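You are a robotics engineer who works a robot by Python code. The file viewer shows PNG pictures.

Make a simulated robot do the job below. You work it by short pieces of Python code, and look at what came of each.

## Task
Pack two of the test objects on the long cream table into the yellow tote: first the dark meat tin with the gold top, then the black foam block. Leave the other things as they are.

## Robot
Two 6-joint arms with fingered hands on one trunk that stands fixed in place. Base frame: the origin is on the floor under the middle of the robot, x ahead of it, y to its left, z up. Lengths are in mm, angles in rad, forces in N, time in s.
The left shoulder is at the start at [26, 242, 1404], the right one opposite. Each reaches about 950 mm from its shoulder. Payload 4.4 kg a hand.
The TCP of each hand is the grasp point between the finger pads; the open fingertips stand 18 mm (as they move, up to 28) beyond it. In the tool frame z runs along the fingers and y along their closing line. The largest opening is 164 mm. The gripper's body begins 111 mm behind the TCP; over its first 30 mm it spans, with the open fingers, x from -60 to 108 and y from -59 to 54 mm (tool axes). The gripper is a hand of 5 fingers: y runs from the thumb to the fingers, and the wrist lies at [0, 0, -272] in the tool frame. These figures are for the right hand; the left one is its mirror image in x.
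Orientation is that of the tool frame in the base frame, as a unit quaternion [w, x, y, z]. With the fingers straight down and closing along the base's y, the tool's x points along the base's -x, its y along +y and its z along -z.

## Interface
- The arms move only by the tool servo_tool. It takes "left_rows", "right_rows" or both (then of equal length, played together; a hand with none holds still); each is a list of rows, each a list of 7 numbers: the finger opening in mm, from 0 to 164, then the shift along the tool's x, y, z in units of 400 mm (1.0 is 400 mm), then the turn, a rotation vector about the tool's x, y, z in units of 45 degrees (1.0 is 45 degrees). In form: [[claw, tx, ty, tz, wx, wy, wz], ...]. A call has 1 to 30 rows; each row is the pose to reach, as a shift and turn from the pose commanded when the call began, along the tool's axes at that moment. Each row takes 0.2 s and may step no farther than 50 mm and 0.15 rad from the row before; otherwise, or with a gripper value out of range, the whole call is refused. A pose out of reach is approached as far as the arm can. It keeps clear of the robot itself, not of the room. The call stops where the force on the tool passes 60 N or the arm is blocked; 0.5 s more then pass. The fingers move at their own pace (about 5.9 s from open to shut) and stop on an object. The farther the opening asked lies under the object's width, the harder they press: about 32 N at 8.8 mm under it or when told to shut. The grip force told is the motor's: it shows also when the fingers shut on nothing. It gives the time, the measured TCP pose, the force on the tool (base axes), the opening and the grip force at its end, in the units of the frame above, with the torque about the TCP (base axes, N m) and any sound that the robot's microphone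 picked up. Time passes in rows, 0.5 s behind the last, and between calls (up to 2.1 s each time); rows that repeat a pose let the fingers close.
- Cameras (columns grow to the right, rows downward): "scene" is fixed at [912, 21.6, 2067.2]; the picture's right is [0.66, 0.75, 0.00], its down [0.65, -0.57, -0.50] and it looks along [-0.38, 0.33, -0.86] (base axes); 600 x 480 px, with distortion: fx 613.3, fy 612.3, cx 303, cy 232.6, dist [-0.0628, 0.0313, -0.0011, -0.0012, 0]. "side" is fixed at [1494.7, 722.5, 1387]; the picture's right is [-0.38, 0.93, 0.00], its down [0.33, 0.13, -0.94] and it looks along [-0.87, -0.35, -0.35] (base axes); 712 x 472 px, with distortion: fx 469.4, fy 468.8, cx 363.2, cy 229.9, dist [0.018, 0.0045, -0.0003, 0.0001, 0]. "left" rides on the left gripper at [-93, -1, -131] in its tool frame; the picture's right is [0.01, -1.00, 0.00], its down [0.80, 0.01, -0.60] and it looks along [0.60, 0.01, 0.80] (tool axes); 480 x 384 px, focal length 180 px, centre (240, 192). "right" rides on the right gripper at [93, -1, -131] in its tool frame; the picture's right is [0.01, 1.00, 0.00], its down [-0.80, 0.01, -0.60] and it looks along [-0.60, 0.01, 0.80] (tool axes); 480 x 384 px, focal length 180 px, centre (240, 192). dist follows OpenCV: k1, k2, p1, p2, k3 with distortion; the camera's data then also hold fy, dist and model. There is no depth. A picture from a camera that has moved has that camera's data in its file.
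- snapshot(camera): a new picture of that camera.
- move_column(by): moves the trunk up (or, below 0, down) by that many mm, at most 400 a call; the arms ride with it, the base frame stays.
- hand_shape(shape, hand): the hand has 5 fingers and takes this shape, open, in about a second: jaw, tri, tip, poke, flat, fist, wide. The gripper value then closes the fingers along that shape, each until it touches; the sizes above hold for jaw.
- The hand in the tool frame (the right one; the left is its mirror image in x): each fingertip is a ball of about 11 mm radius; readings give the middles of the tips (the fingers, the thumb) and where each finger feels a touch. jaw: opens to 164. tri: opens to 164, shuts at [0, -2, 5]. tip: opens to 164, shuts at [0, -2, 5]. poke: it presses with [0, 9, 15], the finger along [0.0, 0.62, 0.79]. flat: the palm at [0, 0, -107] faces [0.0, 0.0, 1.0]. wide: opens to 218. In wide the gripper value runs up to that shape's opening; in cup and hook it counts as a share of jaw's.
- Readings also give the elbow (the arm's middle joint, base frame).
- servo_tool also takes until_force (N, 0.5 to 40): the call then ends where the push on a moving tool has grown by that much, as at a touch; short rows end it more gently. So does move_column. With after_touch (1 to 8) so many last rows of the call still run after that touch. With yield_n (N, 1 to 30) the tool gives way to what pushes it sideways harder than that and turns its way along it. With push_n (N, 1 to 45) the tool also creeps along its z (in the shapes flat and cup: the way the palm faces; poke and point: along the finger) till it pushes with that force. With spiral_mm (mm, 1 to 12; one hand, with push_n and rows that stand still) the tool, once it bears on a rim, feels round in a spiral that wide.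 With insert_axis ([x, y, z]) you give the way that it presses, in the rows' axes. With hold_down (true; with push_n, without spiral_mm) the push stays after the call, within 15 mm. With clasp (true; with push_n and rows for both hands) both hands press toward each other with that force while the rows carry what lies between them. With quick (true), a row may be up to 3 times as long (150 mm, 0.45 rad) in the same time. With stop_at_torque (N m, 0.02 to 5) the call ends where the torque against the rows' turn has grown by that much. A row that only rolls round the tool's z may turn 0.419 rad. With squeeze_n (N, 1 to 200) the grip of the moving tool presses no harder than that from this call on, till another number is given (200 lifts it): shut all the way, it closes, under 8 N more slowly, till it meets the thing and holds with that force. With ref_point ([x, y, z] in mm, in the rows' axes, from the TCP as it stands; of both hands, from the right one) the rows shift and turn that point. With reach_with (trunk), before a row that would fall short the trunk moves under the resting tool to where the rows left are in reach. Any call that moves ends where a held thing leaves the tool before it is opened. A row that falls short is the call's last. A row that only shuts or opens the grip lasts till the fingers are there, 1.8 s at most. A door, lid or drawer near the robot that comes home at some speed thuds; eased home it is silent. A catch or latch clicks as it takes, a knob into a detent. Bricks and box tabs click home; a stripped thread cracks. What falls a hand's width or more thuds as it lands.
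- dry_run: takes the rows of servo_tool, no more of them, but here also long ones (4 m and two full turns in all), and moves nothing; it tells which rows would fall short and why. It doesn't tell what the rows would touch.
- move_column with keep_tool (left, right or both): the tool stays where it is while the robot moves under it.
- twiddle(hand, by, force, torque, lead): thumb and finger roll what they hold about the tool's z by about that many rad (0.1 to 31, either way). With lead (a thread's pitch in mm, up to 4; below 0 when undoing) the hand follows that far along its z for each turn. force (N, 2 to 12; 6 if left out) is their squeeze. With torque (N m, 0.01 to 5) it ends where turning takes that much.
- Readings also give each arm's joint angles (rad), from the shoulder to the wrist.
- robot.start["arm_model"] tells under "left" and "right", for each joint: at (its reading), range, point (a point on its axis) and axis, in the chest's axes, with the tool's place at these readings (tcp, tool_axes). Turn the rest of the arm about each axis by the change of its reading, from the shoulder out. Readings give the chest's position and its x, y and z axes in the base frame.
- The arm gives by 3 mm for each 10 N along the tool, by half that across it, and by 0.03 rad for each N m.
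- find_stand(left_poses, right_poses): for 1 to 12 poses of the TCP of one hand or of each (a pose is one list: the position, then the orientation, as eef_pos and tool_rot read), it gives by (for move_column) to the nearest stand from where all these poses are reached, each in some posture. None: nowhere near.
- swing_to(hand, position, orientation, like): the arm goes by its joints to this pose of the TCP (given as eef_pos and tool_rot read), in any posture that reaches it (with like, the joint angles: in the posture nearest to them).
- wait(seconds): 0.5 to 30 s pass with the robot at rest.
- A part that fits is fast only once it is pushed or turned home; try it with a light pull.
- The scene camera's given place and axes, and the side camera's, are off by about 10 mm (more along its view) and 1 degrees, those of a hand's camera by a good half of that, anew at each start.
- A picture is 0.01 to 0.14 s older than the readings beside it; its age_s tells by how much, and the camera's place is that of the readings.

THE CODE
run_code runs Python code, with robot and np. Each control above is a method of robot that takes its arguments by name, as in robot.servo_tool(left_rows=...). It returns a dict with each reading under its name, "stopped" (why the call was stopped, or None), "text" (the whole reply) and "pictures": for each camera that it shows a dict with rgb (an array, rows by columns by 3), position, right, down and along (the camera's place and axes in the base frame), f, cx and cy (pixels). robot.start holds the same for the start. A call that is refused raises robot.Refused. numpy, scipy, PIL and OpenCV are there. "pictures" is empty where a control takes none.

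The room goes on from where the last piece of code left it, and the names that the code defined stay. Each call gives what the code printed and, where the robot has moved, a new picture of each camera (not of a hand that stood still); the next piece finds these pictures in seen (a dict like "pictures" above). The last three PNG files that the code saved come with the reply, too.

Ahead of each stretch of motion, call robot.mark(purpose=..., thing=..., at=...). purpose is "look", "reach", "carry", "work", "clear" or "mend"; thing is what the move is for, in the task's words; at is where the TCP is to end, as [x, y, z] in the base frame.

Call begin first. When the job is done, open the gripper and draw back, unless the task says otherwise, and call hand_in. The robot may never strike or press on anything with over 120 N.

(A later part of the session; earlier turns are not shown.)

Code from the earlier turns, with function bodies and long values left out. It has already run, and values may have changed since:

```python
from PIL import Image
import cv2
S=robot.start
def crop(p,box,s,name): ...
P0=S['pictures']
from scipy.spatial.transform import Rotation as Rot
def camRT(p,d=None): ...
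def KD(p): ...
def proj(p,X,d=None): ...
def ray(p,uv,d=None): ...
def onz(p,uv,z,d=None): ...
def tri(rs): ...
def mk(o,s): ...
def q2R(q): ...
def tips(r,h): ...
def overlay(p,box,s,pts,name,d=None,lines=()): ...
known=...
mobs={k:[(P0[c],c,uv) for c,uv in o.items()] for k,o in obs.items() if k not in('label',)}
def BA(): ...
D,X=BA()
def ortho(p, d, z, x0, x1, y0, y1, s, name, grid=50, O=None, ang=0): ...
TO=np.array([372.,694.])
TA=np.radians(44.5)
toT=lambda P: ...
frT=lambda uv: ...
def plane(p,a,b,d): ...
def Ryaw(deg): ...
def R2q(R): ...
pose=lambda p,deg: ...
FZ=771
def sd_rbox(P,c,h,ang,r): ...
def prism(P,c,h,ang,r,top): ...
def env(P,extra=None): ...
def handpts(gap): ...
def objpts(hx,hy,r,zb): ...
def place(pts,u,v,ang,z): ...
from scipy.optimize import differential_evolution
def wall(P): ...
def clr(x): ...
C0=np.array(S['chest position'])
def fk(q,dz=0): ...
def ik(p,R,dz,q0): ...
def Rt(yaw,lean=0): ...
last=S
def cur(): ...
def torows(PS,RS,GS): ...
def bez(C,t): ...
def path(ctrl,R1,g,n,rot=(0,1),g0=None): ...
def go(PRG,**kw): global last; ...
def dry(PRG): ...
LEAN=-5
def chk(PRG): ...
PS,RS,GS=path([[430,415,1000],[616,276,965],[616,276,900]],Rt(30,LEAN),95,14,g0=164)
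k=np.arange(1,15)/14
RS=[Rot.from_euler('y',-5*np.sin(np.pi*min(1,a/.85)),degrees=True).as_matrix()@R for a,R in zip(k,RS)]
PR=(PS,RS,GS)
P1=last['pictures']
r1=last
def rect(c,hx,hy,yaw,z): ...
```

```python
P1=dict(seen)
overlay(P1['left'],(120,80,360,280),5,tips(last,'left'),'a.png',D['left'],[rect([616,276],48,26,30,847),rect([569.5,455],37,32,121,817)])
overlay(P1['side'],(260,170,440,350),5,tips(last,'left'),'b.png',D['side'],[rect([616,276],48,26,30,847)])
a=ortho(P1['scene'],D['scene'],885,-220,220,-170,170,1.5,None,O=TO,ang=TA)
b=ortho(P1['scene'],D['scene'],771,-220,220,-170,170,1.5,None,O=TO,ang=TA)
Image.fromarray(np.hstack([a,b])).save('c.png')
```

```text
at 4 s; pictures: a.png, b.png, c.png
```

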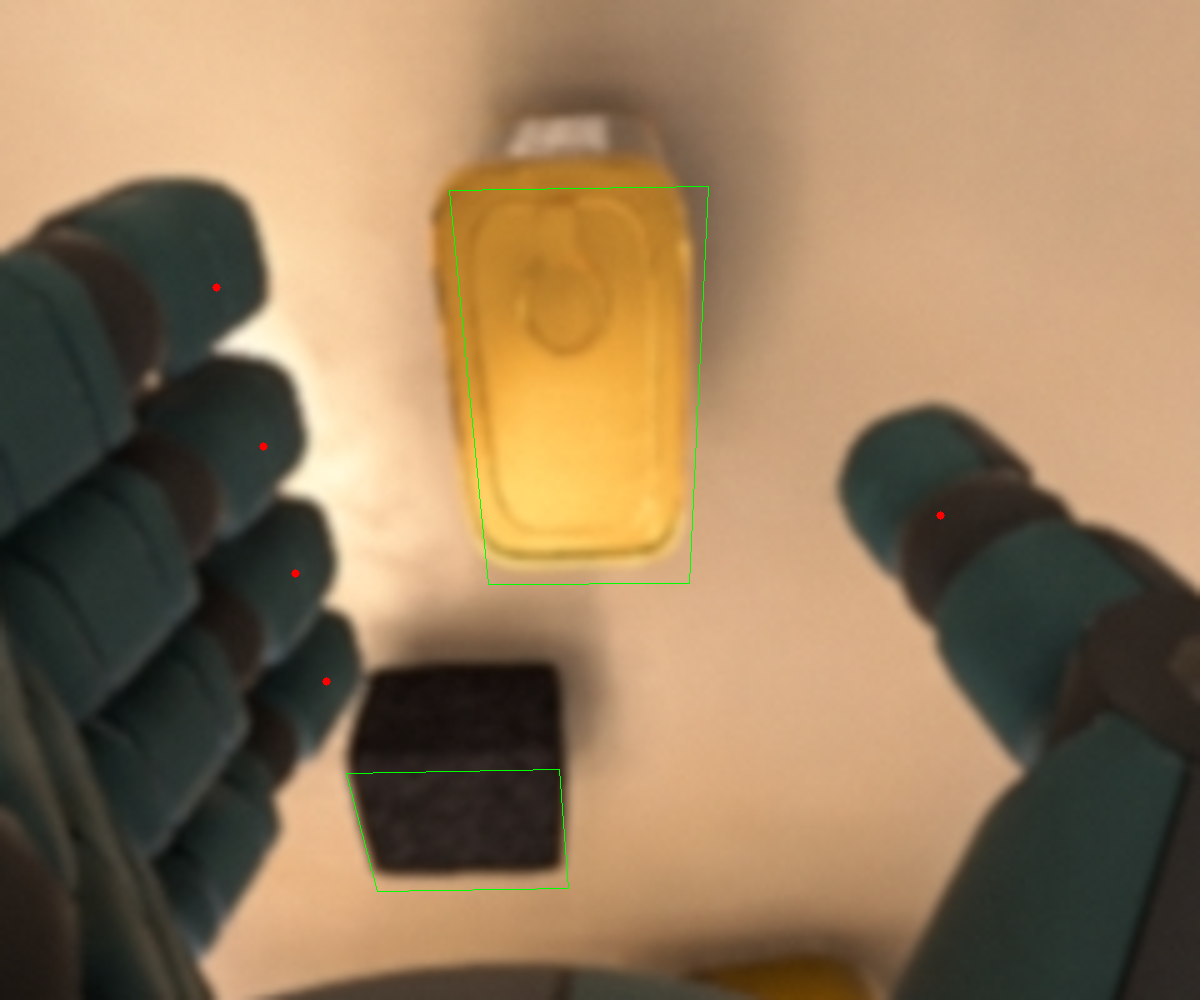

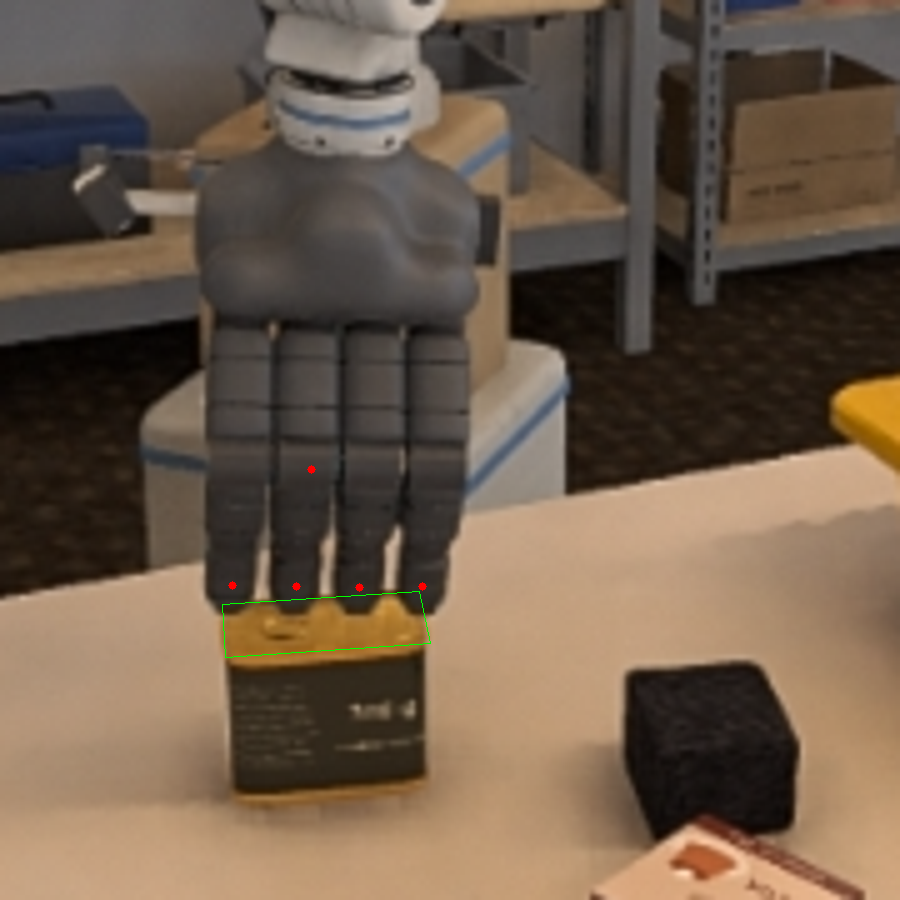

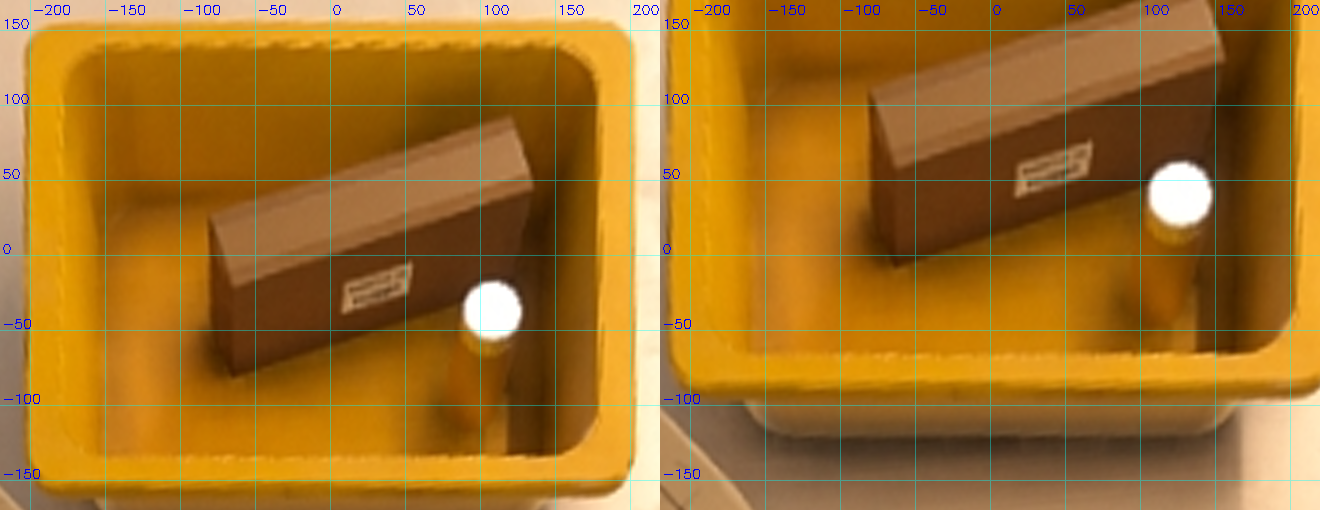

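```python
l5=mk((120,80),5); s5=mk((260,170),5)
mobs['tinRing'].append((P1['left'],'left',l5(566,305)))
mobs['f1'].append((P1['left'],'left',l5(564,755)))
mobs['f2'].append((P1['left'],'left',l5(563,870)))
mobs['f3'].append((P1['left'],'left',l5(376,875)))
T1=tips(r1,'left')
known+= [(P1['side'],'side',T1[0],s5(231,588),.8),(P1['side'],'side',T1[3],s5(423,589),.8)]
D,X=BA()
Image.fromarray(np.hstack([ortho(P1['left'],D['left'],846,540,700,200,360,4,None,grid=20),ortho(P0['scene'],D['scene'],846,540,700,200,360,4,None,grid=20)])).save('a.png')
for k in ['kNL','kFL','kFR','kNR','kNLb','cap']: print(k,toT(X[k]))
def intool(p,r,uv,x):
    t,v=ray(p,uv,D['left']); R=q2R(r['left_tool_rot']); t=R.T@(t-np.array(r['left_eef_pos'])); v=R.T@v; return t+v*(x-t[0])/v[0]
print('thumb knuckle',intool(P0['left'],S,(354,211),-14),intool(P1['left'],r1,(367,216),-14),'outer',intool(P1['left'],r1,(400,228),-14))
print('index knuckle',intool(P0['left'],S,(59,155),-57),intool(P1['left'],r1,(56,156),-57),'outer',intool(P1['left'],r1,(20,167),-57))
crop(P1['left'],(0,80,480,330),3,'b.png')
```

```text
scene [ 9.3  -9.08  6.58] [-0.95 -0.59  0.82]
side [  0.69   0.5  -10.67] [ 0.25 -0.55  0.12]
left [ 3.44  6.56 -1.86] [ 0.79 -0.04 -0.51]
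cA [627.19 470.73 796.11] [('scene', [0.1, -0.3]), ('side', [-0.3, 0.1])]
cB [656.52 551.95 794.85] [('scene', [-0.0, 0.1]), ('side', [0.1, -0.1])]
cC [730.65 525.06 793.43] [('scene', [-0.1, 0.3]), ('side', [0.2, -0.1])]
cD [700.68 443.1  794.26] [('scene', [0.0, -0.1]), ('side', [-0.1, 0.1])]
kNL [327.93 642.24 866.42] [('scene', [0.0, -0.1]), ('side', [-0.1, 0.1])]
kFL [285.44 666.36 866.21] [('scene', [0.1, -0.3]), ('side', [-0.3, 0.2])]
kFR [384.25 854.53 869.3 ] [('scene', [-0.2, -0.1]), ('side', [0.3, -0.3]), ('left', [0.1, -0.3])]
kNR [427.   831.47 868.1 ] [('scene', [-0.1, 0.2]), ('side', [0.2, -0.1]), ('left', [0.0, -0.0])]
kNLb [323.89 649.48 760.74] [('scene', [0.1, -0.2]), ('left', [0.2, -0.1])]
cap [467.91 751.47 870.65] [('scene', [0.1, 0.1]), ('side', [-0.3, 0.2]), ('left', [-0.2, 0.2])]
tabFL [-196.88  753.76  766.89] [('scene', [-0.2, 0.3]), ('side', [0.2, -0.1]), ('left', [-0.1, 0.1])]
tinC [615.79 274.82 846.33] [('scene', [0.0, -0.1]), ('side', [-0.1, 0.0])]
tinRing [625.86 259.65 846.77] [('scene', [0.4, 0.3]), ('side', [-0.1, -0.1]), ('left', [0.2, 0.1])]
f1 [551.49 407.77 817.01] [('scene', [-0.7, -0.3]), ('side', [0.3, -0.2]), ('left', [-0.7, -0.4])]
f2 [521.1  463.14 816.55] [('scene', [0.1, 0.2]), ('side', [-0.0, 0.1]), ('left', [0.2, 0.2])]
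f3 [583.34 501.16 816.63] [('scene', [-0.1, 0.1]), ('side', [-0.1, 0.3]), ('left', [0.1, 0.3])]
scene [ 0.53 -1.32]
scene [0.25 0.08]
side [-0.58 -0.13]
side [0.41 0.68]
side [-0.32 -0.24]
side [0.35 0.22]
side [-0.02  0.11]
side [ 0.17 -0.23]
side [-0.06 -0.22]
kNL [-67.71  -6.03]
kFL [-81.11  40.95]
kFR [121.25 105.91]
kNR [135.58  59.5 ]
kNLb [-65.52   1.97]
cap [108.69 -26.23]
thumb knuckle [-14.   -71.56 -59.47] [-14.   -77.28 -62.84] outer [-14.   -89.69 -72.19]
index knuckle [-57.    68.3  -67.84] [-57.    73.45 -65.85] outer [-57.    80.11 -74.87]
at 4 s; pictures: a.png, b.png
```

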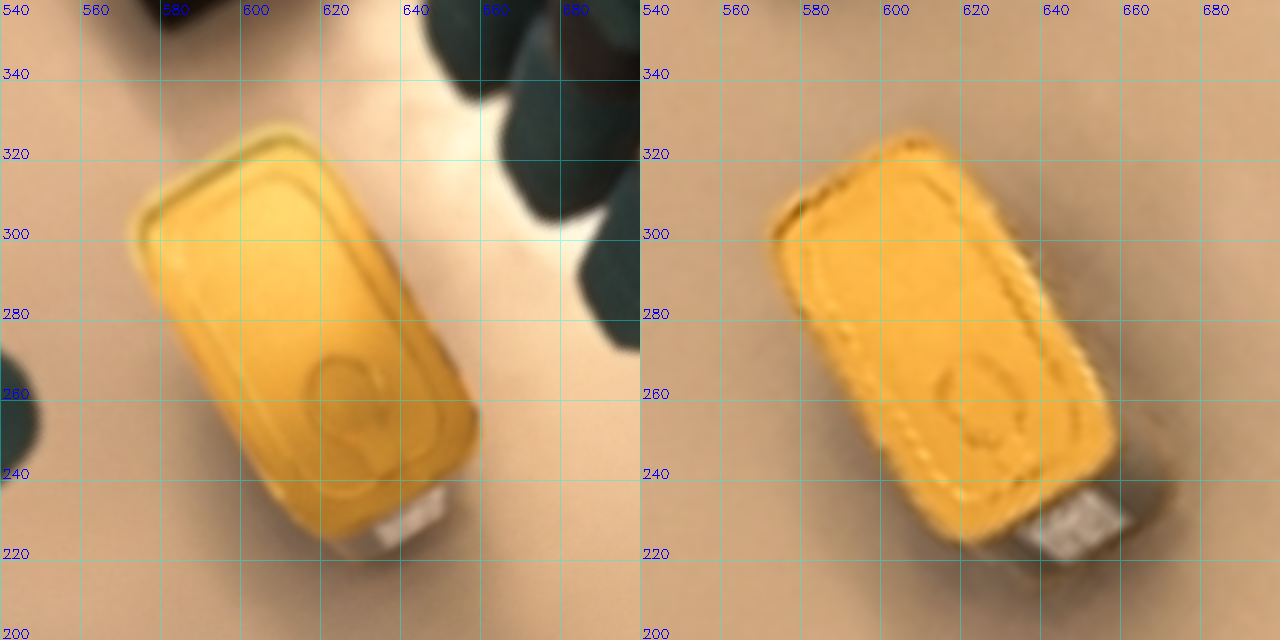

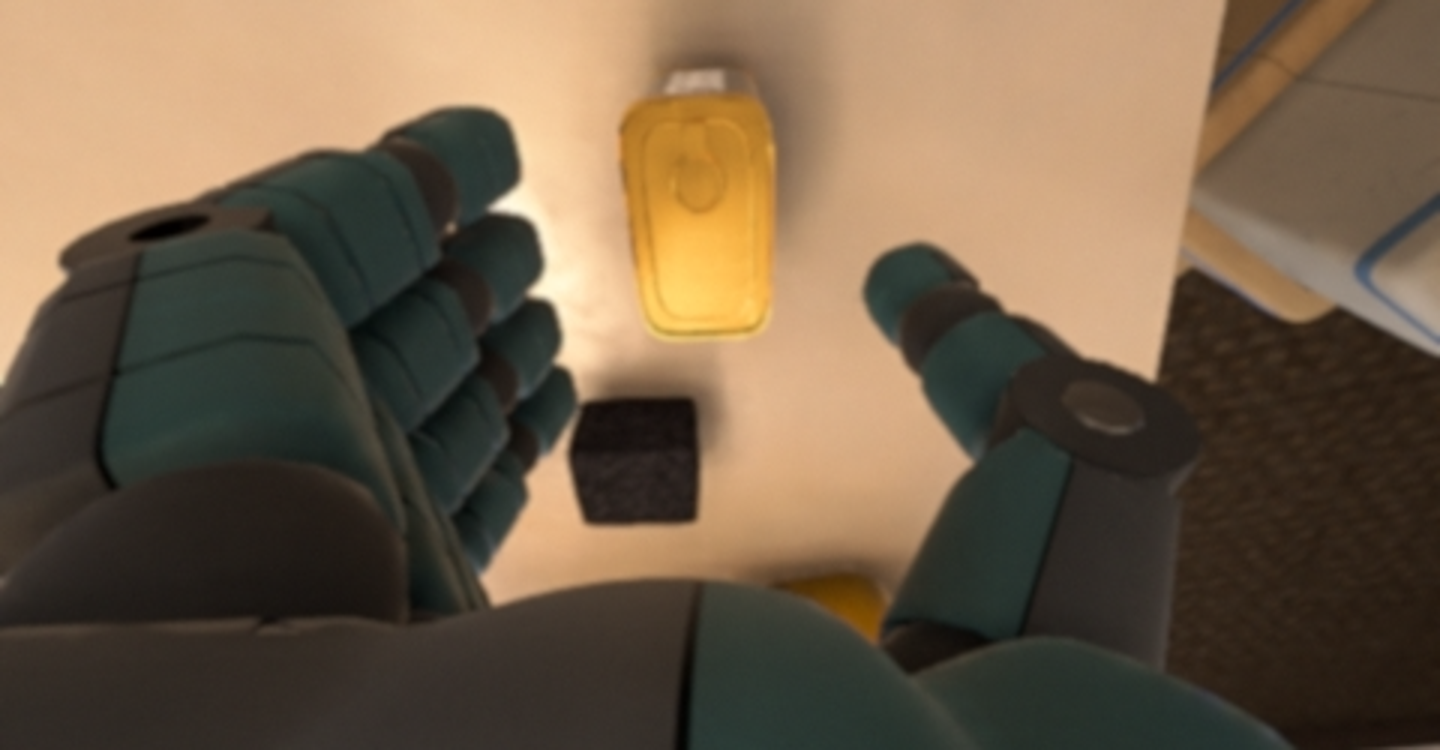

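```python
TO=np.array([369.5,694.])
def handpts(gap):
    pts=[]
    for x,s in [(43,1),(14,1),(-14,1),(-43,1),(0,-1)]:
        ty=gap/2+(11 if s>0 else 15); tz=6 if s>0 else 3
        ky=(76 if s>0 else 78)-(93-gap)*0.2
        for f in np.linspace(0,1,6): pts.append([x,s*(ty+(ky-ty)*f+3*np.sin(np.pi*f)),tz+(-59-tz)*f,11.5+3*f+(s<0)*1.5])
        for f in (.3,.6,1): pts.append([x,s*(ky+(40-ky)*f),-59-60*f,15])
    return np.array(pts)
def model(gap,hx,hy,r,H,lean,dx):
    h=handpts(gap); h[:,:3]=h[:,:3]@Rot.from_euler('y',lean,degrees=True).as_matrix().T+[dx,2,0]
    return np.vstack([h,objpts(hx,hy,r,H)])
HT,HF=60,39
def clr(x):
    A=np.array
    tp=model(54+10,49.5,27,13,HT,x[6],x[7]); fp=model(64+9,37,32,3,HF,x[8],x[9])
    c1=(env(place(tp,A(x[0]),A(x[1]),x[2],FZ+HT))-tp[:,3:]).min(0)
    c2=(env(place(fp,A(x[3]),A(x[4]),x[5],FZ+HF),((x[0],x[1]),(27,49.5),x[2],13,FZ+82))-fp[:,3:]).min(0)
    return c1,c2
import time
t0=time.time()
cases=[(((-30,70),(-80,-20),(-40,40)),((-120,-50),(-80,-10),(100,220))),
 (((-30,70),(-80,-20),(-40,40)),((-120,-50),(-80,-10),(-100,60))),
 (((-30,70),(-80,-20),(60,150)),((-120,-50),(-80,-10),(100,220))),
 (((-30,70),(-80,-20),(150,280)),((-120,-50),(-80,-10),(100,220))),
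 (((-130,-50),(-80,-10),(-40,180)),((-30,70),(-80,-20),(-40,60))),
 (((-130,-50),(-80,-10),(-40,180)),((-30,70),(-80,-20),(140,250))),
 (((-130,-50),(-80,-10),(180,330)),((-30,70),(-80,-20),(140,250))),
 (((-30,70),(-80,-20),(-40,40)),((-130,-20),(20,100),(-60,270))),
 (((-130,-20),(20,100),(-40,270)),((-60,70),(-80,-20),(-40,220)))]
for tb,fb in cases:
    r=differential_evolution(lambda x:-min(np.r_[clr(x)]),list(tb)+list(fb)+[(-10,-4),(-4,4),(-10,10),(-4,4)],seed=1,maxiter=90,popsize=7,polish=False)
    print(r.x.round(),round(-r.fun,1),*[c.round() for c in clr(r.x)],round(time.time()-t0))
```

```text
[  7. -44.  10. -74. -62. 137.  -6.  -3.   7.   4.] 4.8 [18.  6.  6.] [  5.   5. 117.   5.] 6
[  -1.  -51.    9. -108.  -35.  -85.   -7.   -2.   -9.    3.] 7.2 [12. 10. 14.] [  7.   7. 131.  14.] 11
[ 47. -60. 150. -80. -48. 179. -10.   4. -10.  -1.] 2.0 [2. 2. 2.] [ 4.  4. 87.  9.] 18
[ 48. -54. 172. -76. -55. 176. -10.   4.   8.   1.] 8.4 [8. 9. 8.] [ 9. 14. 81. 11.] 25
[-104.  -49.  -32.   -5.  -54.   19.  -10.    4.    9.   -2.] 7.1 [ 7.  7. 90.] [15.  9. 12.  7.] 30
[-103.  -49.  -32.   42.  -60.  176.  -10.    4.   -6.    2.] 6.6 [ 7.  7. 90.] [ 7.  9.  7. 20.] 36
[-101.  -39.  270.   41.  -25.  218.   -8.   -1.   -9.    1.] 4.1 [  4.   5. 143.] [4. 4. 4. 4.] 42
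[ -19.  -55.   -7. -115.   32.   86.   -5.   -0.   10.   -4.] 1.1 [ 8.  8. 23.] [  1.   1. 156.  41.] 48
[-97.  54. 108.  -9. -62. 191.  -9.   2.   4.  -0.] -8.1 [ -8.  -8. 154.] [-5. 11. 17. 42.] 53
at 4 s; pictures: none, as the robot has not moved
```

```python
from scipy.optimize import minimize
HT,HF=63,40
def allc(x):
    A=np.array
    tp=model(54+10,49.5,27,13,HT,x[6],x[7]); fp=model(64+9,37,32,3,HF,x[8],x[9])
    c1=(env(place(tp,A(x[0]),A(x[1]),x[2],FZ+HT))-tp[:,3:])
    c2=(env(place(fp,A(x[3]),A(x[4]),x[5],FZ+HF),((x[0],x[1]),(27,49.5),x[2],13,FZ+82))-fp[:,3:])
    return np.r_[c1.ravel(),c2.ravel()]
for x0 in ([7,-44,10,-74,-62,137],[7,-44,10,-80,-55,170],[-1,-51,9,-108,-35,275],[48,-54,172,-76,-55,176],[40,-54,195,-76,-55,170],[35,-39,232,-76,-55,170],[-104,-49,-20,0,-54,19],[-95,-55,0,5,-54,19],[-100,-55,40,5,-54,10],[-95,-55,0,42,-60,176],[-80,-55,170,42,-60,176],[-80,-55,170,5,-54,15],[38,-54,108,-76,-55,170]):
    x0=np.r_[x0,-5,0,0,0,0]
    r=minimize(lambda x:-x[-1],x0,jac=lambda x:np.r_[np.zeros(10),-1],constraints={'type':'ineq','fun':lambda x:allc(x)-x[-1]},method='SLSQP',
      bounds=[(-140,80),(-90,90),(-22,300)]*2+[(-7,-4),(-3,3),(-5,5),(-3,3),(-20,40)],options={'maxiter':40})
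    print(r.x.round(1),*[c.round() for c in clr(r.x)])
```

```text
[  7.2 -42.4  13.3 -73.2 -61.3 139.2  -4.   -3.    5.    3.    5. ] [20.  5.  5.] [  5.   5. 115.   5.]
[  9.9 -57.3  26.9 -75.1 -61.9 141.   -4.4  -2.7   4.5  -0.    4.6] [5. 5. 5.] [  4.   7. 112.   4.]
[  -1.   -51.     9.  -108.4  -34.4  275.3   -5.     0.    -5.     3.
    7.1] [12. 10. 15.] [  7.   7. 138.  18.]
[ 45.8 -55.6 172.8 -76.  -55.  176.   -7.    3.    0.    0.    7.5] [7. 7. 7.] [ 8. 13. 84. 10.]
[ 45.8 -55.6 172.8 -74.4 -56.1 174.5  -7.    3.    2.8   0.8   7.5] [7. 7. 7.] [ 9. 14. 82.  8.]
[ 44.9 -33.7 221.4 -74.2 -55.  170.9  -4.   -3.    0.6  -0.3   6.6] [7. 7. 7.] [ 7. 12. 84. 17.]
[-96.2 -53.8 -22.    1.4 -59.4  22.4  -7.    3.    4.6  -3.    5.9] [ 6.  6. 87.] [ 9. 14.  6.  6.]
[-94.1 -55.4 -18.6   4.4 -62.6  22.2  -7.    3.    5.   -3.    5.9] [ 6.  6. 87.] [ 6. 18.  6.  6.]
[-109.   -65.6   35.2    8.3  -49.2    7.4   -4.    -3.    -3.3    2.8
   -2.5] [ -2.  -2. 108.] [24. 13. -1.  5.]
[-88.  -59.2   0.   42.3 -61.4 176.2  -4.   -1.4  -1.5   1.4   5.3] [ 5.  5. 95.] [ 6.  6.  6. 16.]
[-82.2 -58.6 172.1  42.3 -61.1 176.3  -4.   -3.   -1.2   1.1   4.4] [ 4.  4. 97.] [ 7.  5.  5. 12.]
[-77.2 -59.8 148.4   9.4 -65.6  24.7  -4.   -3.    5.   -3.    2.4] [  2.   2. 113.] [ 2. 20.  2.  2.]
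[ 46.5 -54.1 109.  -75.4 -66.1 163.9  -4.   -3.   -1.5   3.    0.2] [0. 0. 0.] [ 1. 23. 98.  1.]
at 4 s; pictures: none, as the robot has not moved
```

```python
HT,HF=65,40
def model(gap,hx,hy,r,H,lean,dx,lx=0):
    h=handpts(gap); h[:,:3]=(h[:,:3]+[0,2,-5])@Rot.from_euler('yx',[lean,lx],degrees=True).as_matrix().T+[dx,0,5]
    return np.vstack([h,objpts(hx,hy,r,H)])
def parts(x):
    A=np.array
    tp=model(54+8,49.5,27,13,HT,x[6],x[7]); fp=model(64+7,37,32,3,HF,x[8],x[9],x[10])
    Pt=place(tp,A(x[0]),A(x[1]),x[2],FZ+HT); Pf=place(fp,A(x[3]),A(x[4]),x[5],FZ+HF)
    return env(Pt)-tp[:,3:],env(Pf,((x[0],x[1]),(27,49.5),x[2],13,FZ+82))-fp[:,3:],Pt,Pf,tp,fp
def allc(x):
    c1,c2=parts(x)[:2]; return np.r_[(c1-[0,0,3]).ravel(),(c2-[0,0,3,0]).ravel()]
ims=[];sol=[]
for x0 in ([7,-44,10,-74,-62,137],[-1,-51,9,-108,-35,275],[-96,-54,-20,0,-59,22],[48,-54,172,-76,-55,176]):
    x0=np.r_[x0,-5,0,0,0,0,0]
    r=minimize(lambda x:-x[-1],x0,jac=lambda x:np.r_[np.zeros(11),-1],constraints={'type':'ineq','fun':lambda x:allc(x)-x[-1]},method='SLSQP',
      bounds=[(-140,80),(-90,90),(-22,300)]*2+[(-7,-4),(-4,4),(-8,8),(-4,4),(-4,4),(-20,40)],options={'maxiter':60})
    c1,c2,Pt,Pf,tp,fp=parts(r.x); print(r.x.round(1),c1.min(0).round(),c2.min(0).round()); sol.append(r.x)
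    im=ortho(P1['scene'],D['scene'],868,-220,220,-170,170,1.4,None,O=TO,ang=TA)
    for P,m,col in((Pt,tp,(0,0,255)),(Pf,fp,(0,0,0))):
        for p,rr in zip(P,m[:,3]): cv2.circle(im,(int((p[0]+220)*1.4),int((170-p[1])*1.4)),int(rr*1.4),col,1)
    ims.append(im)
Image.fromarray(np.vstack([np.hstack(ims[:2]),np.hstack(ims[2:])])).save('a.png')
```

```text
[  6.9 -44.1   9.8 -77.1 -60.5 136.4  -4.   -4.    7.4   4.   -3.1   5.9] [19.  6.  9.] [  6.   6. 118.   6.]
[  -1.   -51.     9.  -108.   -40.4  273.8   -5.     0.    -4.9    4.
   -4.     8.1] [12. 10. 16.] [  8.   8. 139.  19.]
[-96.7 -54.8 -22.   -0.1 -61.1  24.   -7.    4.    5.4  -4.   -1.9   7.1] [ 7.  7. 88.] [ 7. 16. 10.  7.]
[ 45.1 -55.1 171.  -76.  -55.  176.   -7.    4.    0.    0.    0.    7.7] [ 8.  8. 11.] [ 8. 13. 84.  9.]
at 4 s; pictures: a.png
```

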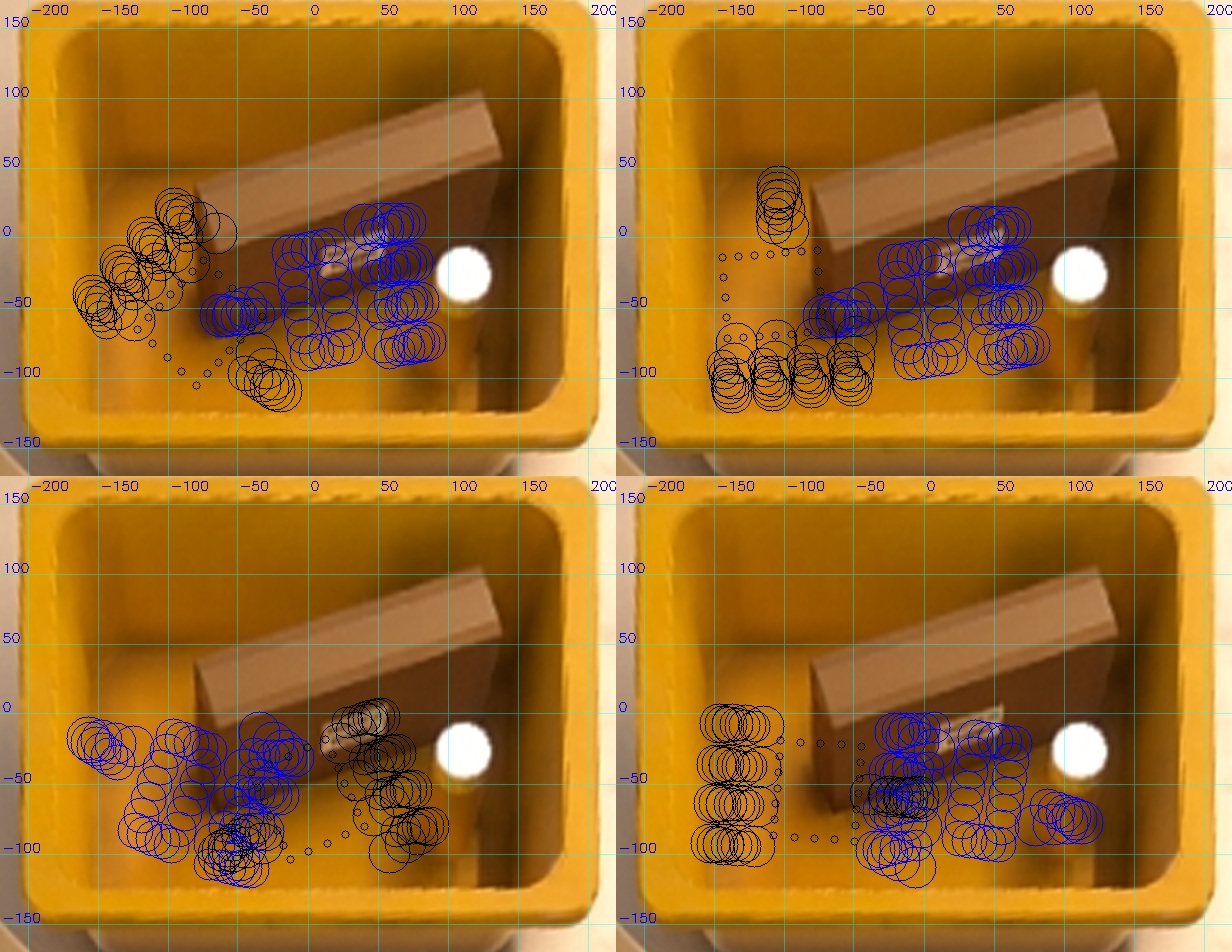

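```python
tinC=np.array([616,276.5]); Rg=Ryaw(30)
g=np.r_[tinC,830]+Rg[:,0]*-2+Rg[:,1]*1
PS,RS,GS=path([g],Rt(30,LEAN),72,6,g0=93)
PR=(list(PS)+[PS[-1]]*2,list(RS)+[RS[-1]]*2,list(GS)+[42,42])
dry(PR)
go(PR); r2=last
```

```text
max step 16.323838517992872 0.0016972145295044078
every row is in reach
left fingertips at the last pose, as now bent (base frame): [[690.0, 267.0, 829.0], [675.0, 292.0, 826.0], [662.0, 316.0, 824.0], [647.0, 341.0, 821.0], [564.0, 244.0, 828.0]]
time: 7.4
left_eef_pos: [618.1, 276.6, 829.3]
left_tool_rot: [0.037, 0.499, 0.866, -0.022]
left_wrist_force: [0.0, 0.7, -0.5]
left_mean force: [0.64, 0.36, -0.3]
left_wrist_torque: [0.06, -0.08, 0.02]
left_finger_gap: 51.0
left_gripper_force: 31.7
left_shape: jaw
left_fingertips: [[-42.8, 36.6, 6.4], [-13.9, 35.8, 6.4], [14.1, 35.8, 5.6], [42.6, 36.6, 5.4], [0.1, -39.0, 1.3]]
left_touch: [[-40.1, 26.0, 4.8], [-15.0, 26.9, 5.8], [14.3, 26.8, 6.1], [39.3, 26.0, 6.6], [-0.3, -26.9, 2.0]]
left_joint angles: [0.66, 0.241, 0.0, 0.871, -2.812, 1.471, -2.597]
left_elbow: [273.5, 295.2, 1150.6]
left joints allow a turn about the tool's z of: [0.349, -5.585]
trunk travel left (down, up): [-655.0, 87.0]
chest position: [11.0, -2.2, 1402.4]
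chest axes: [[1.0, 0.0, -0.0095], [0.0, 1.0, 0.001], [0.0095, -0.001, 1.0]]
at 7 s; pictures: scene, left, side
```

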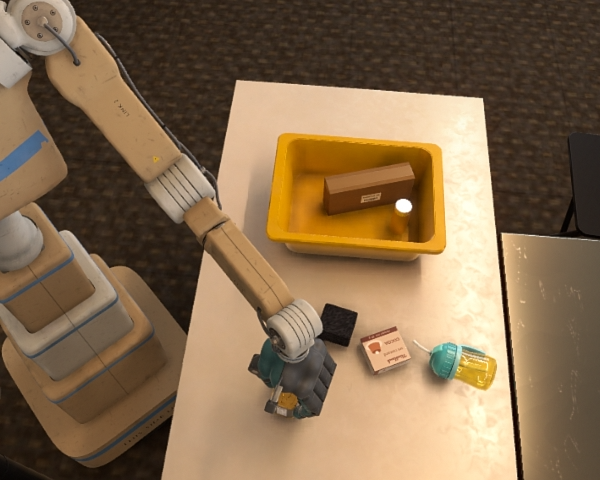

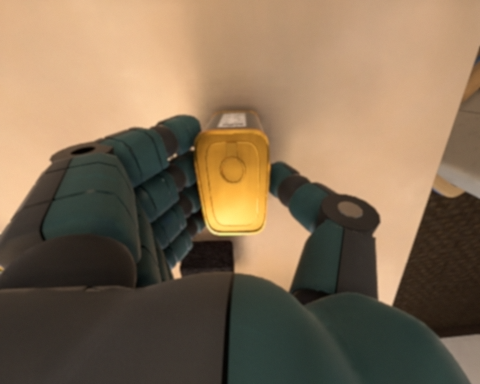

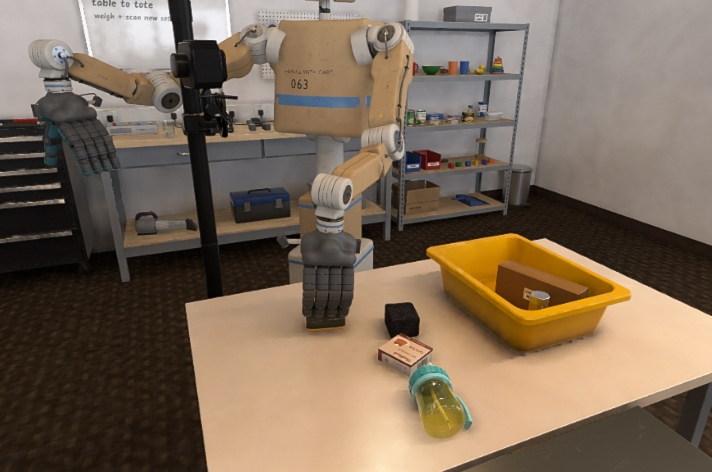

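```python
P2=dict(seen)
print('thumb knuckle',intool(P2['left'],r2,(350,210),-14),'index',intool(P2['left'],r2,(83,151),-57))
yawT=44.5+10; tinT=frT([5,-45]); Rg=Ryaw(yawT)
tg=np.r_[tinT,0]+Rg[:,0]*-2+Rg[:,1]*1
PR=path([[618,277,1010],[540,450,1005],tg+[0,0,1030],tg+[0,0,955]],Rt(yawT,LEAN),42,20,rot=(.15,.95))
tp=model(54,49.5,27,13,64,LEAN,-2); ok=True
for p,R in zip(*PR[:2]):
    uv=toT(p); ang=np.degrees(np.arctan2(R[1,1],R[0,1]))-44.5
    Q=place(tp,np.array(uv[0]),np.array(uv[1]),ang,p[2])
    c=prism(Q,(0,-145),(205,12),0,1,885); print(p.round(),round(c.min()),end=' | '); ok&=c.min()>22
t=robot.dry_run(left_rows=torows(*PR))['text']; print(t)
if ok and 'every row' in t:
    robot.mark(purpose="carry",thing="dark meat tin with the gold top",at=[float(tg[0]),float(tg[1]),834])
    go(PR); r3=last
```

```text
thumb knuckle [-14.   -70.57 -56.72] index [-57.    66.04 -59.61]
[618. 277. 839.] 276 | [618. 278. 853.] 275 | [616. 281. 872.] 272 | [613. 288. 895.] 264 | [607. 301. 919.] 251 | [597. 320. 942.] 231 | [584. 346. 961.] 204 | [569. 376. 976.] 174 | [552. 408. 987.] 142 | [534. 442. 995.] 110 | [ 515.  477. 1000.] 81 | [ 497.  510. 1003.] 60 | [ 479.  542. 1004.] 55 | [ 462.  572. 1002.] 53 | [446. 600. 999.] 50 | [432. 623. 994.] 45 | [420. 643. 986.] 44 | [412. 657. 976.] 47 | [408. 664. 964.] 49 | [407. 665. 955.] 48 | every row is in reach
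left fingertips at the last pose, as now bent (base frame): [[465.0, 669.0, 953.0], [441.0, 686.0, 950.0], [419.0, 703.0, 947.0], [395.0, 719.0, 945.0], [386.0, 635.0, 953.0]]
time: 12.5
left_eef_pos: [411.0, 664.6, 954.3]
left_tool_rot: [0.041, 0.307, 0.951, -0.015]
left_wrist_force: [1.1, -0.8, -3.9]
left_wrist_torque: [0.03, -0.03, -0.03]
left_finger_gap: 50.3
left_gripper_force: 30.4
left_shape: jaw
left_fingertips: [[-42.8, 36.6, 6.4], [-13.9, 35.8, 6.4], [14.1, 35.8, 5.6], [42.6, 36.6, 5.4], [0.5, -38.2, 2.7]]
left_touch: [[-40.5, 25.4, 6.5], [-14.3, 28.2, 6.5], [13.6, 27.8, 6.3], [38.7, 26.2, 6.9], [0.1, -27.0, 2.4]]
left_joint angles: [0.108, 1.133, 0.0, 1.229, -1.944, 1.468, -2.48]
left_elbow: [77.0, 561.5, 1257.9]
left joints allow a turn about the tool's z of: [0.524, -5.411]
trunk travel left (down, up): [-655.0, 87.0]
chest position: [9.1, 3.0, 1403.0]
chest axes: [[1.0, 0.0, -0.0078], [0.0, 1.0, -0.002], [0.0078, 0.002, 1.0]]
at 13 s; pictures: scene, left, side
```

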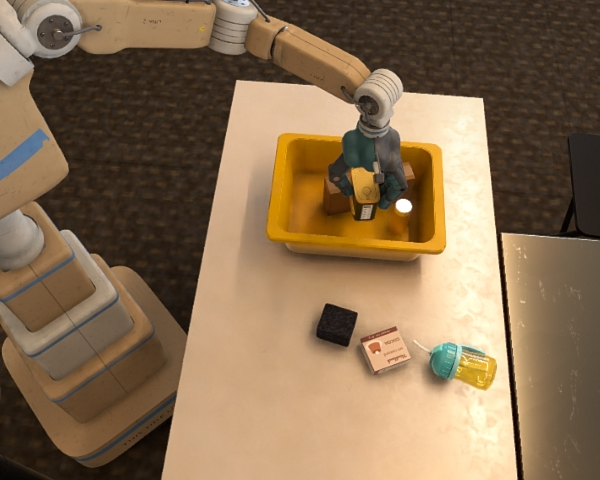

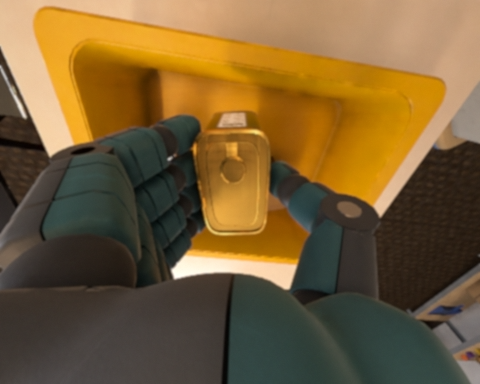

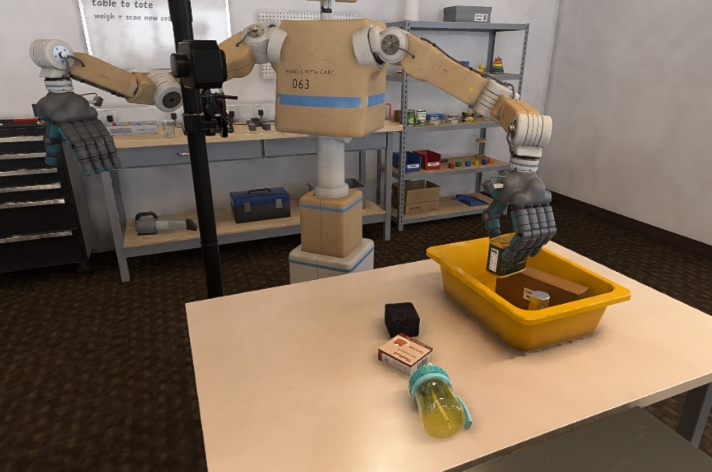

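```python
P3=dict(seen)
p2,R2=np.array(r2['left_eef_pos']),q2R(r2['left_tool_rot']); p3,R3=cur()
mv=lambda L:[p3+R3@R2.T@(a-p2) for a in L]
Ls=[mv(rect(tinC,49.5,27,30,848)),mv(rect(tinC,49.5,27,30,766))]
rim=[np.r_[frT(a),885] for a in((178,135),(178,-135),(-178,-135),(-178,135))]
flo=[np.r_[frT(a),771] for a in((155,114),(155,-114),(-155,-114),(-155,114))]
car=[X[k] for k in('kNL','kFL','kFR','kNR')]
overlay(P3['left'],(0,0,480,300),3,[X['cap']],'a.png',D['left'],Ls+[rim,flo,car])
overlay(P3['side'],(460,160,600,330),6,tips(last,'left'),'b.png',D['side'],Ls)
overlay(P3['scene'],(300,120,440,250),7,tips(last,'left'),'c.png',D['scene'],Ls)
print(toT(np.mean(Ls[1],0)),np.array(Ls[1]))
```

```text
[  6.87 -49.52] [[384.83 714.39 890.89]
 [353.17 670.64 891.  ]
 [433.38 612.61 891.12]
 [465.03 656.36 891.  ]]
at 13 s; pictures: a.png, b.png, c.png
```

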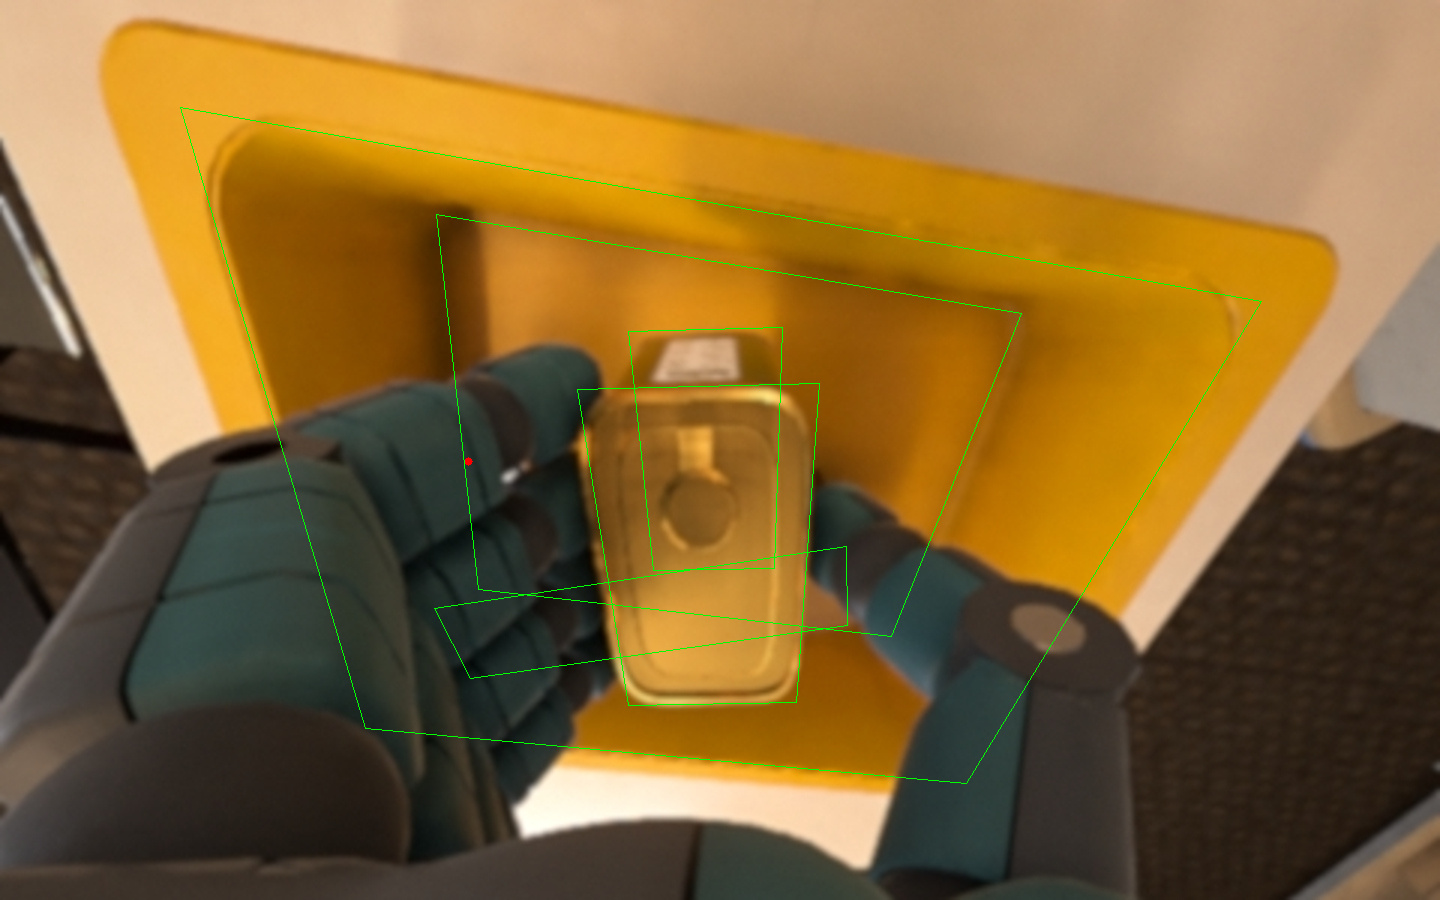

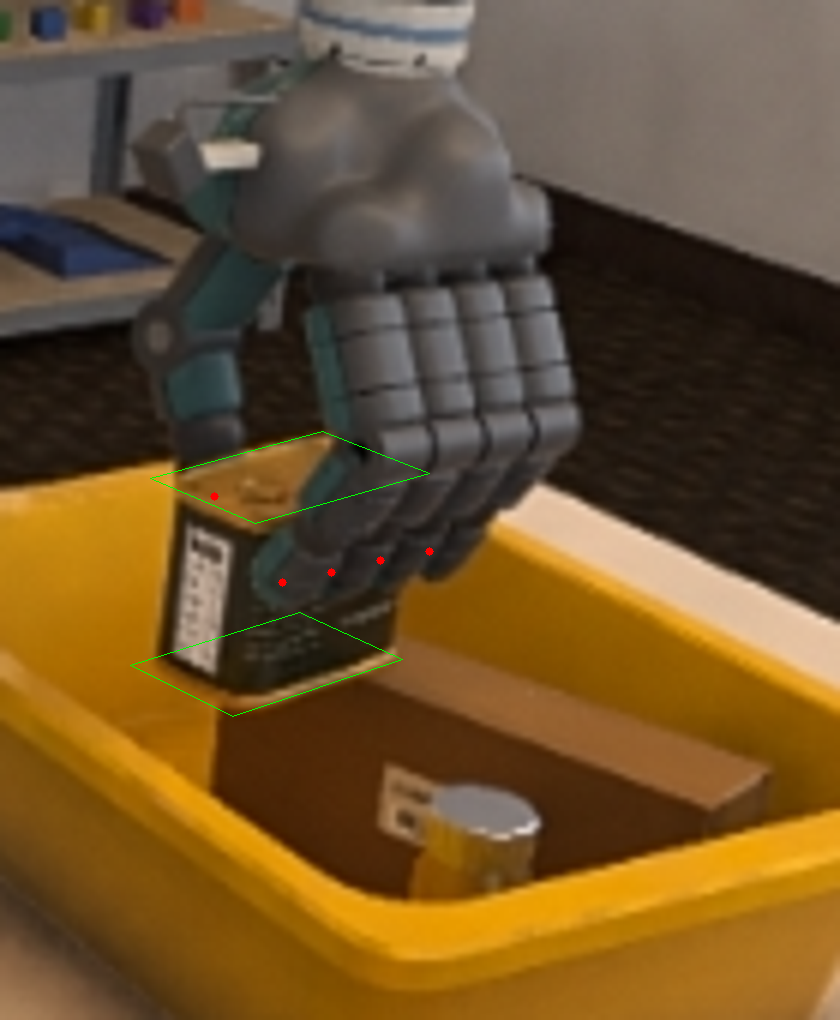

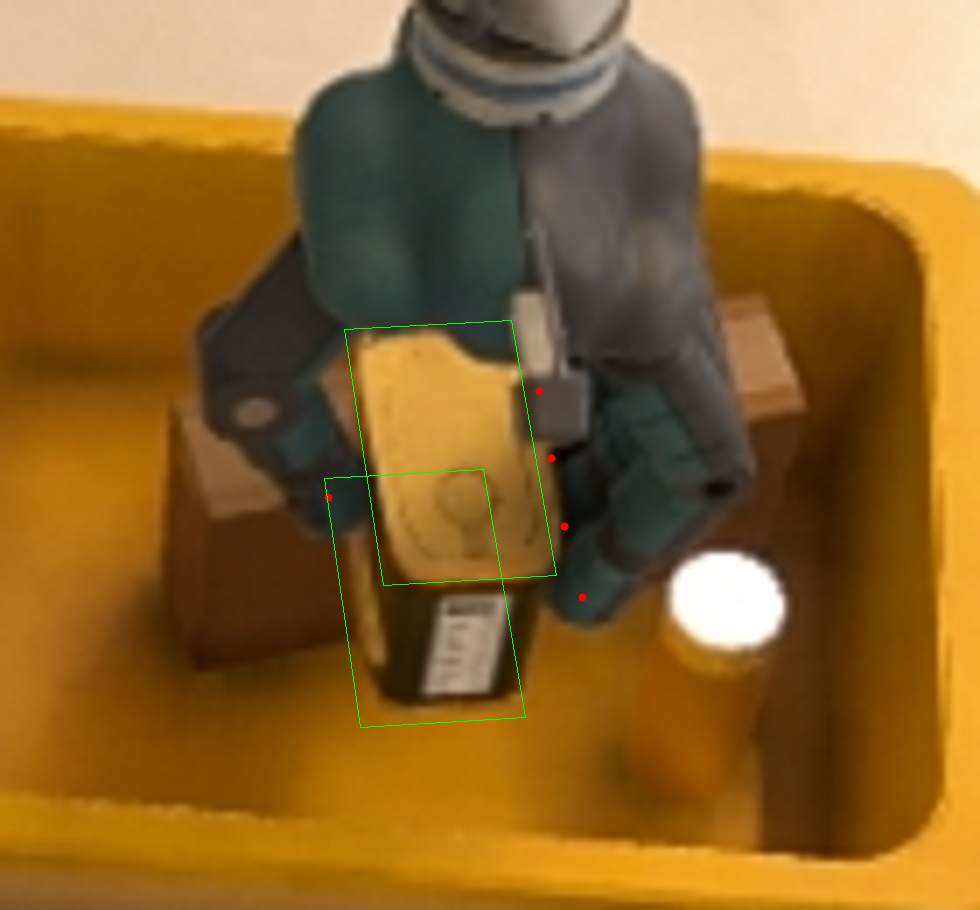

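```python
off=p3[:2]-np.mean(Ls[1],0)[:2]
xy=frT([6,-46.5])+off
go(path([np.r_[xy,920],np.r_[xy,846]],R3,42,8))
if last['stopped'] is None and last['left_wrist_force'][2]<-1.5:
    p,R=cur()
    go(([np.r_[xy,z] for z in np.linspace(p[2],824,8)[1:]],[R3]*7,[42]*7),until_force=4)
r4=last
```

```text
time: 14.6
left_eef_pos: [405.3, 666.2, 844.9]
left_tool_rot: [0.04, 0.309, 0.95, -0.016]
left_wrist_force: [-0.3, -0.1, -3.4]
left_wrist_torque: [0.02, 0.01, 0.01]
left_finger_gap: 50.2
left_gripper_force: 30.4
left_shape: jaw
left_fingertips: [[-42.8, 36.6, 6.4], [-13.9, 35.8, 6.4], [14.1, 35.8, 5.6], [42.6, 36.6, 5.4], [0.5, -38.2, 2.7]]
left_touch: [[-40.4, 25.9, 5.7], [-13.4, 28.3, 5.3], [14.5, 27.2, 6.9], [39.1, 25.8, 6.4], [0.8, -27.1, 3.1]]
left_joint angles: [0.171, 0.935, 0.0, 0.97, -2.112, 1.328, -2.649]
left_elbow: [103.9, 521.6, 1202.5]
left joints allow a turn about the tool's z of: [0.349, -5.585]
trunk travel left (down, up): [-655.0, 87.0]
chest position: [9.2, 2.8, 1403.0]
chest axes: [[1.0, 0.0, -0.0079], [0.0, 1.0, -0.0018], [0.0079, 0.0018, 1.0]]
time: 16.4
left_eef_pos: [408.9, 666.3, 834.4]
left_tool_rot: [0.04, 0.305, 0.951, -0.014]
left_wrist_force: [-0.6, -0.5, -1.8]
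left_wrist_torque: [0.05, 0.01, 0.0]
left_finger_gap: 49.6
left_gripper_force: 27.7
left_shape: jaw
left_fingertips: [[-42.8, 36.6, 6.4], [-13.9, 35.8, 6.4], [14.1, 35.8, 5.6], [42.6, 36.6, 5.4], [0.5, -38.2, 2.7]]
left_touch: [[-39.8, 25.8, 6.3], [-14.0, 27.9, 6.1], [14.4, 27.0, 5.1], [38.4, 25.4, 6.9], [0.4, -27.7, 3.0]]
left_joint angles: [0.202, 0.909, 0.0, 0.913, -2.138, 1.311, -2.669]
left_elbow: [110.3, 516.3, 1196.7]
left joints allow a turn about the tool's z of: [0.175, -5.585]
trunk travel left (down, up): [-655.0, 87.0]
chest position: [8.8, 1.7, 1403.0]
chest axes: [[1.0, 0.0, -0.0077], [0.0, 1.0, -0.0014], [0.0077, 0.0014, 1.0]]
stopped in row 7 (left hand): the force on the tool changed by as much as was asked; the commanded pose now lies on the row's line, as far along as the tool got
at 16 s; pictures: scene, left, side
```

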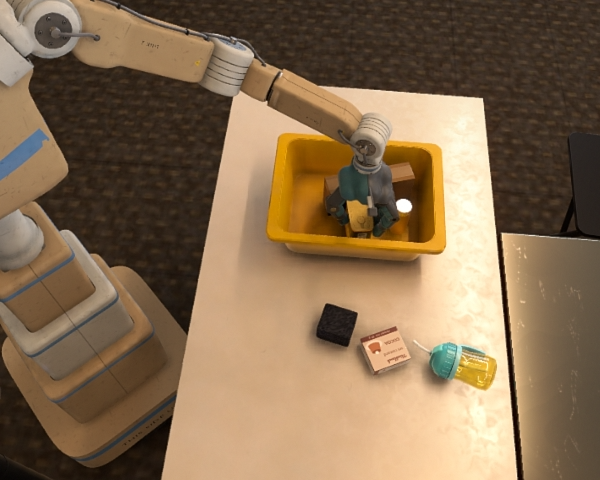

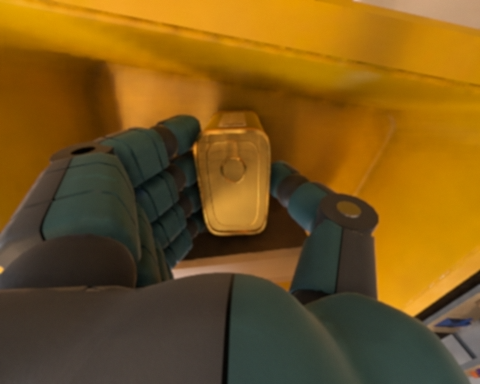

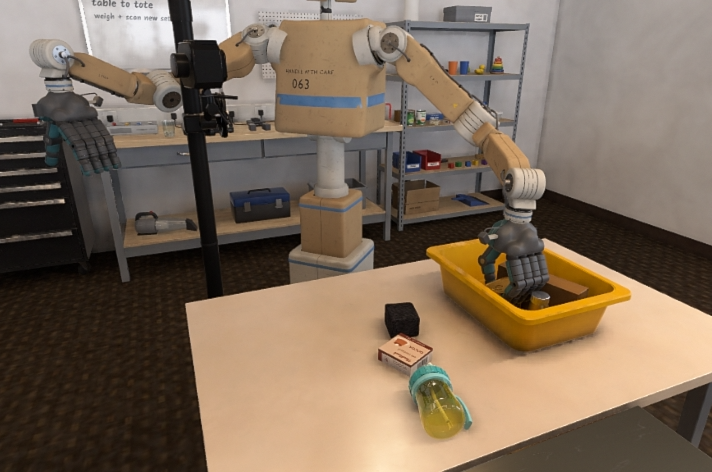

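```python
p4,R4=cur(); tinUV=toT(p4[:2]-off); print(tinUV)
up=p4+[0,0,100]
robot.mark(purpose="clear",thing="dark meat tin with the gold top",at=[float(a) for a in up])
PS,RS,GS=path([up],R4,63,6)
go(([p4,p4]+list(PS),[R4,R4]+list(RS),[63,63]+list(GS))); r5=last
```

```text
[  6.56 -46.83]
time: 19.2
left_eef_pos: [407.7, 666.7, 934.5]
left_tool_rot: [0.039, 0.305, 0.951, -0.014]
left_wrist_force: [0.5, -0.5, -0.3]
left_wrist_torque: [0.03, -0.04, 0.02]
left_finger_gap: 63.2
left_gripper_force: 0.1
left_shape: jaw
left_fingertips: [[-43.6, 43.2, 6.9], [-13.9, 43.3, 6.0], [14.0, 43.3, 6.3], [42.6, 43.0, 6.0], [0.0, -46.2, 3.9]]
left_joint angles: [0.112, 1.096, 0.0, 1.192, -1.977, 1.445, -2.501]
left_elbow: [81.6, 554.4, 1244.3]
left joints allow a turn about the tool's z of: [0.349, -5.411]
trunk travel left (down, up): [-655.0, 87.0]
chest position: [8.6, 1.8, 1403.0]
chest axes: [[1.0, 0.0, -0.0075], [0.0, 1.0, -0.0015], [0.0075, 0.0015, 1.0]]
at 19 s; pictures: scene, left, side
```

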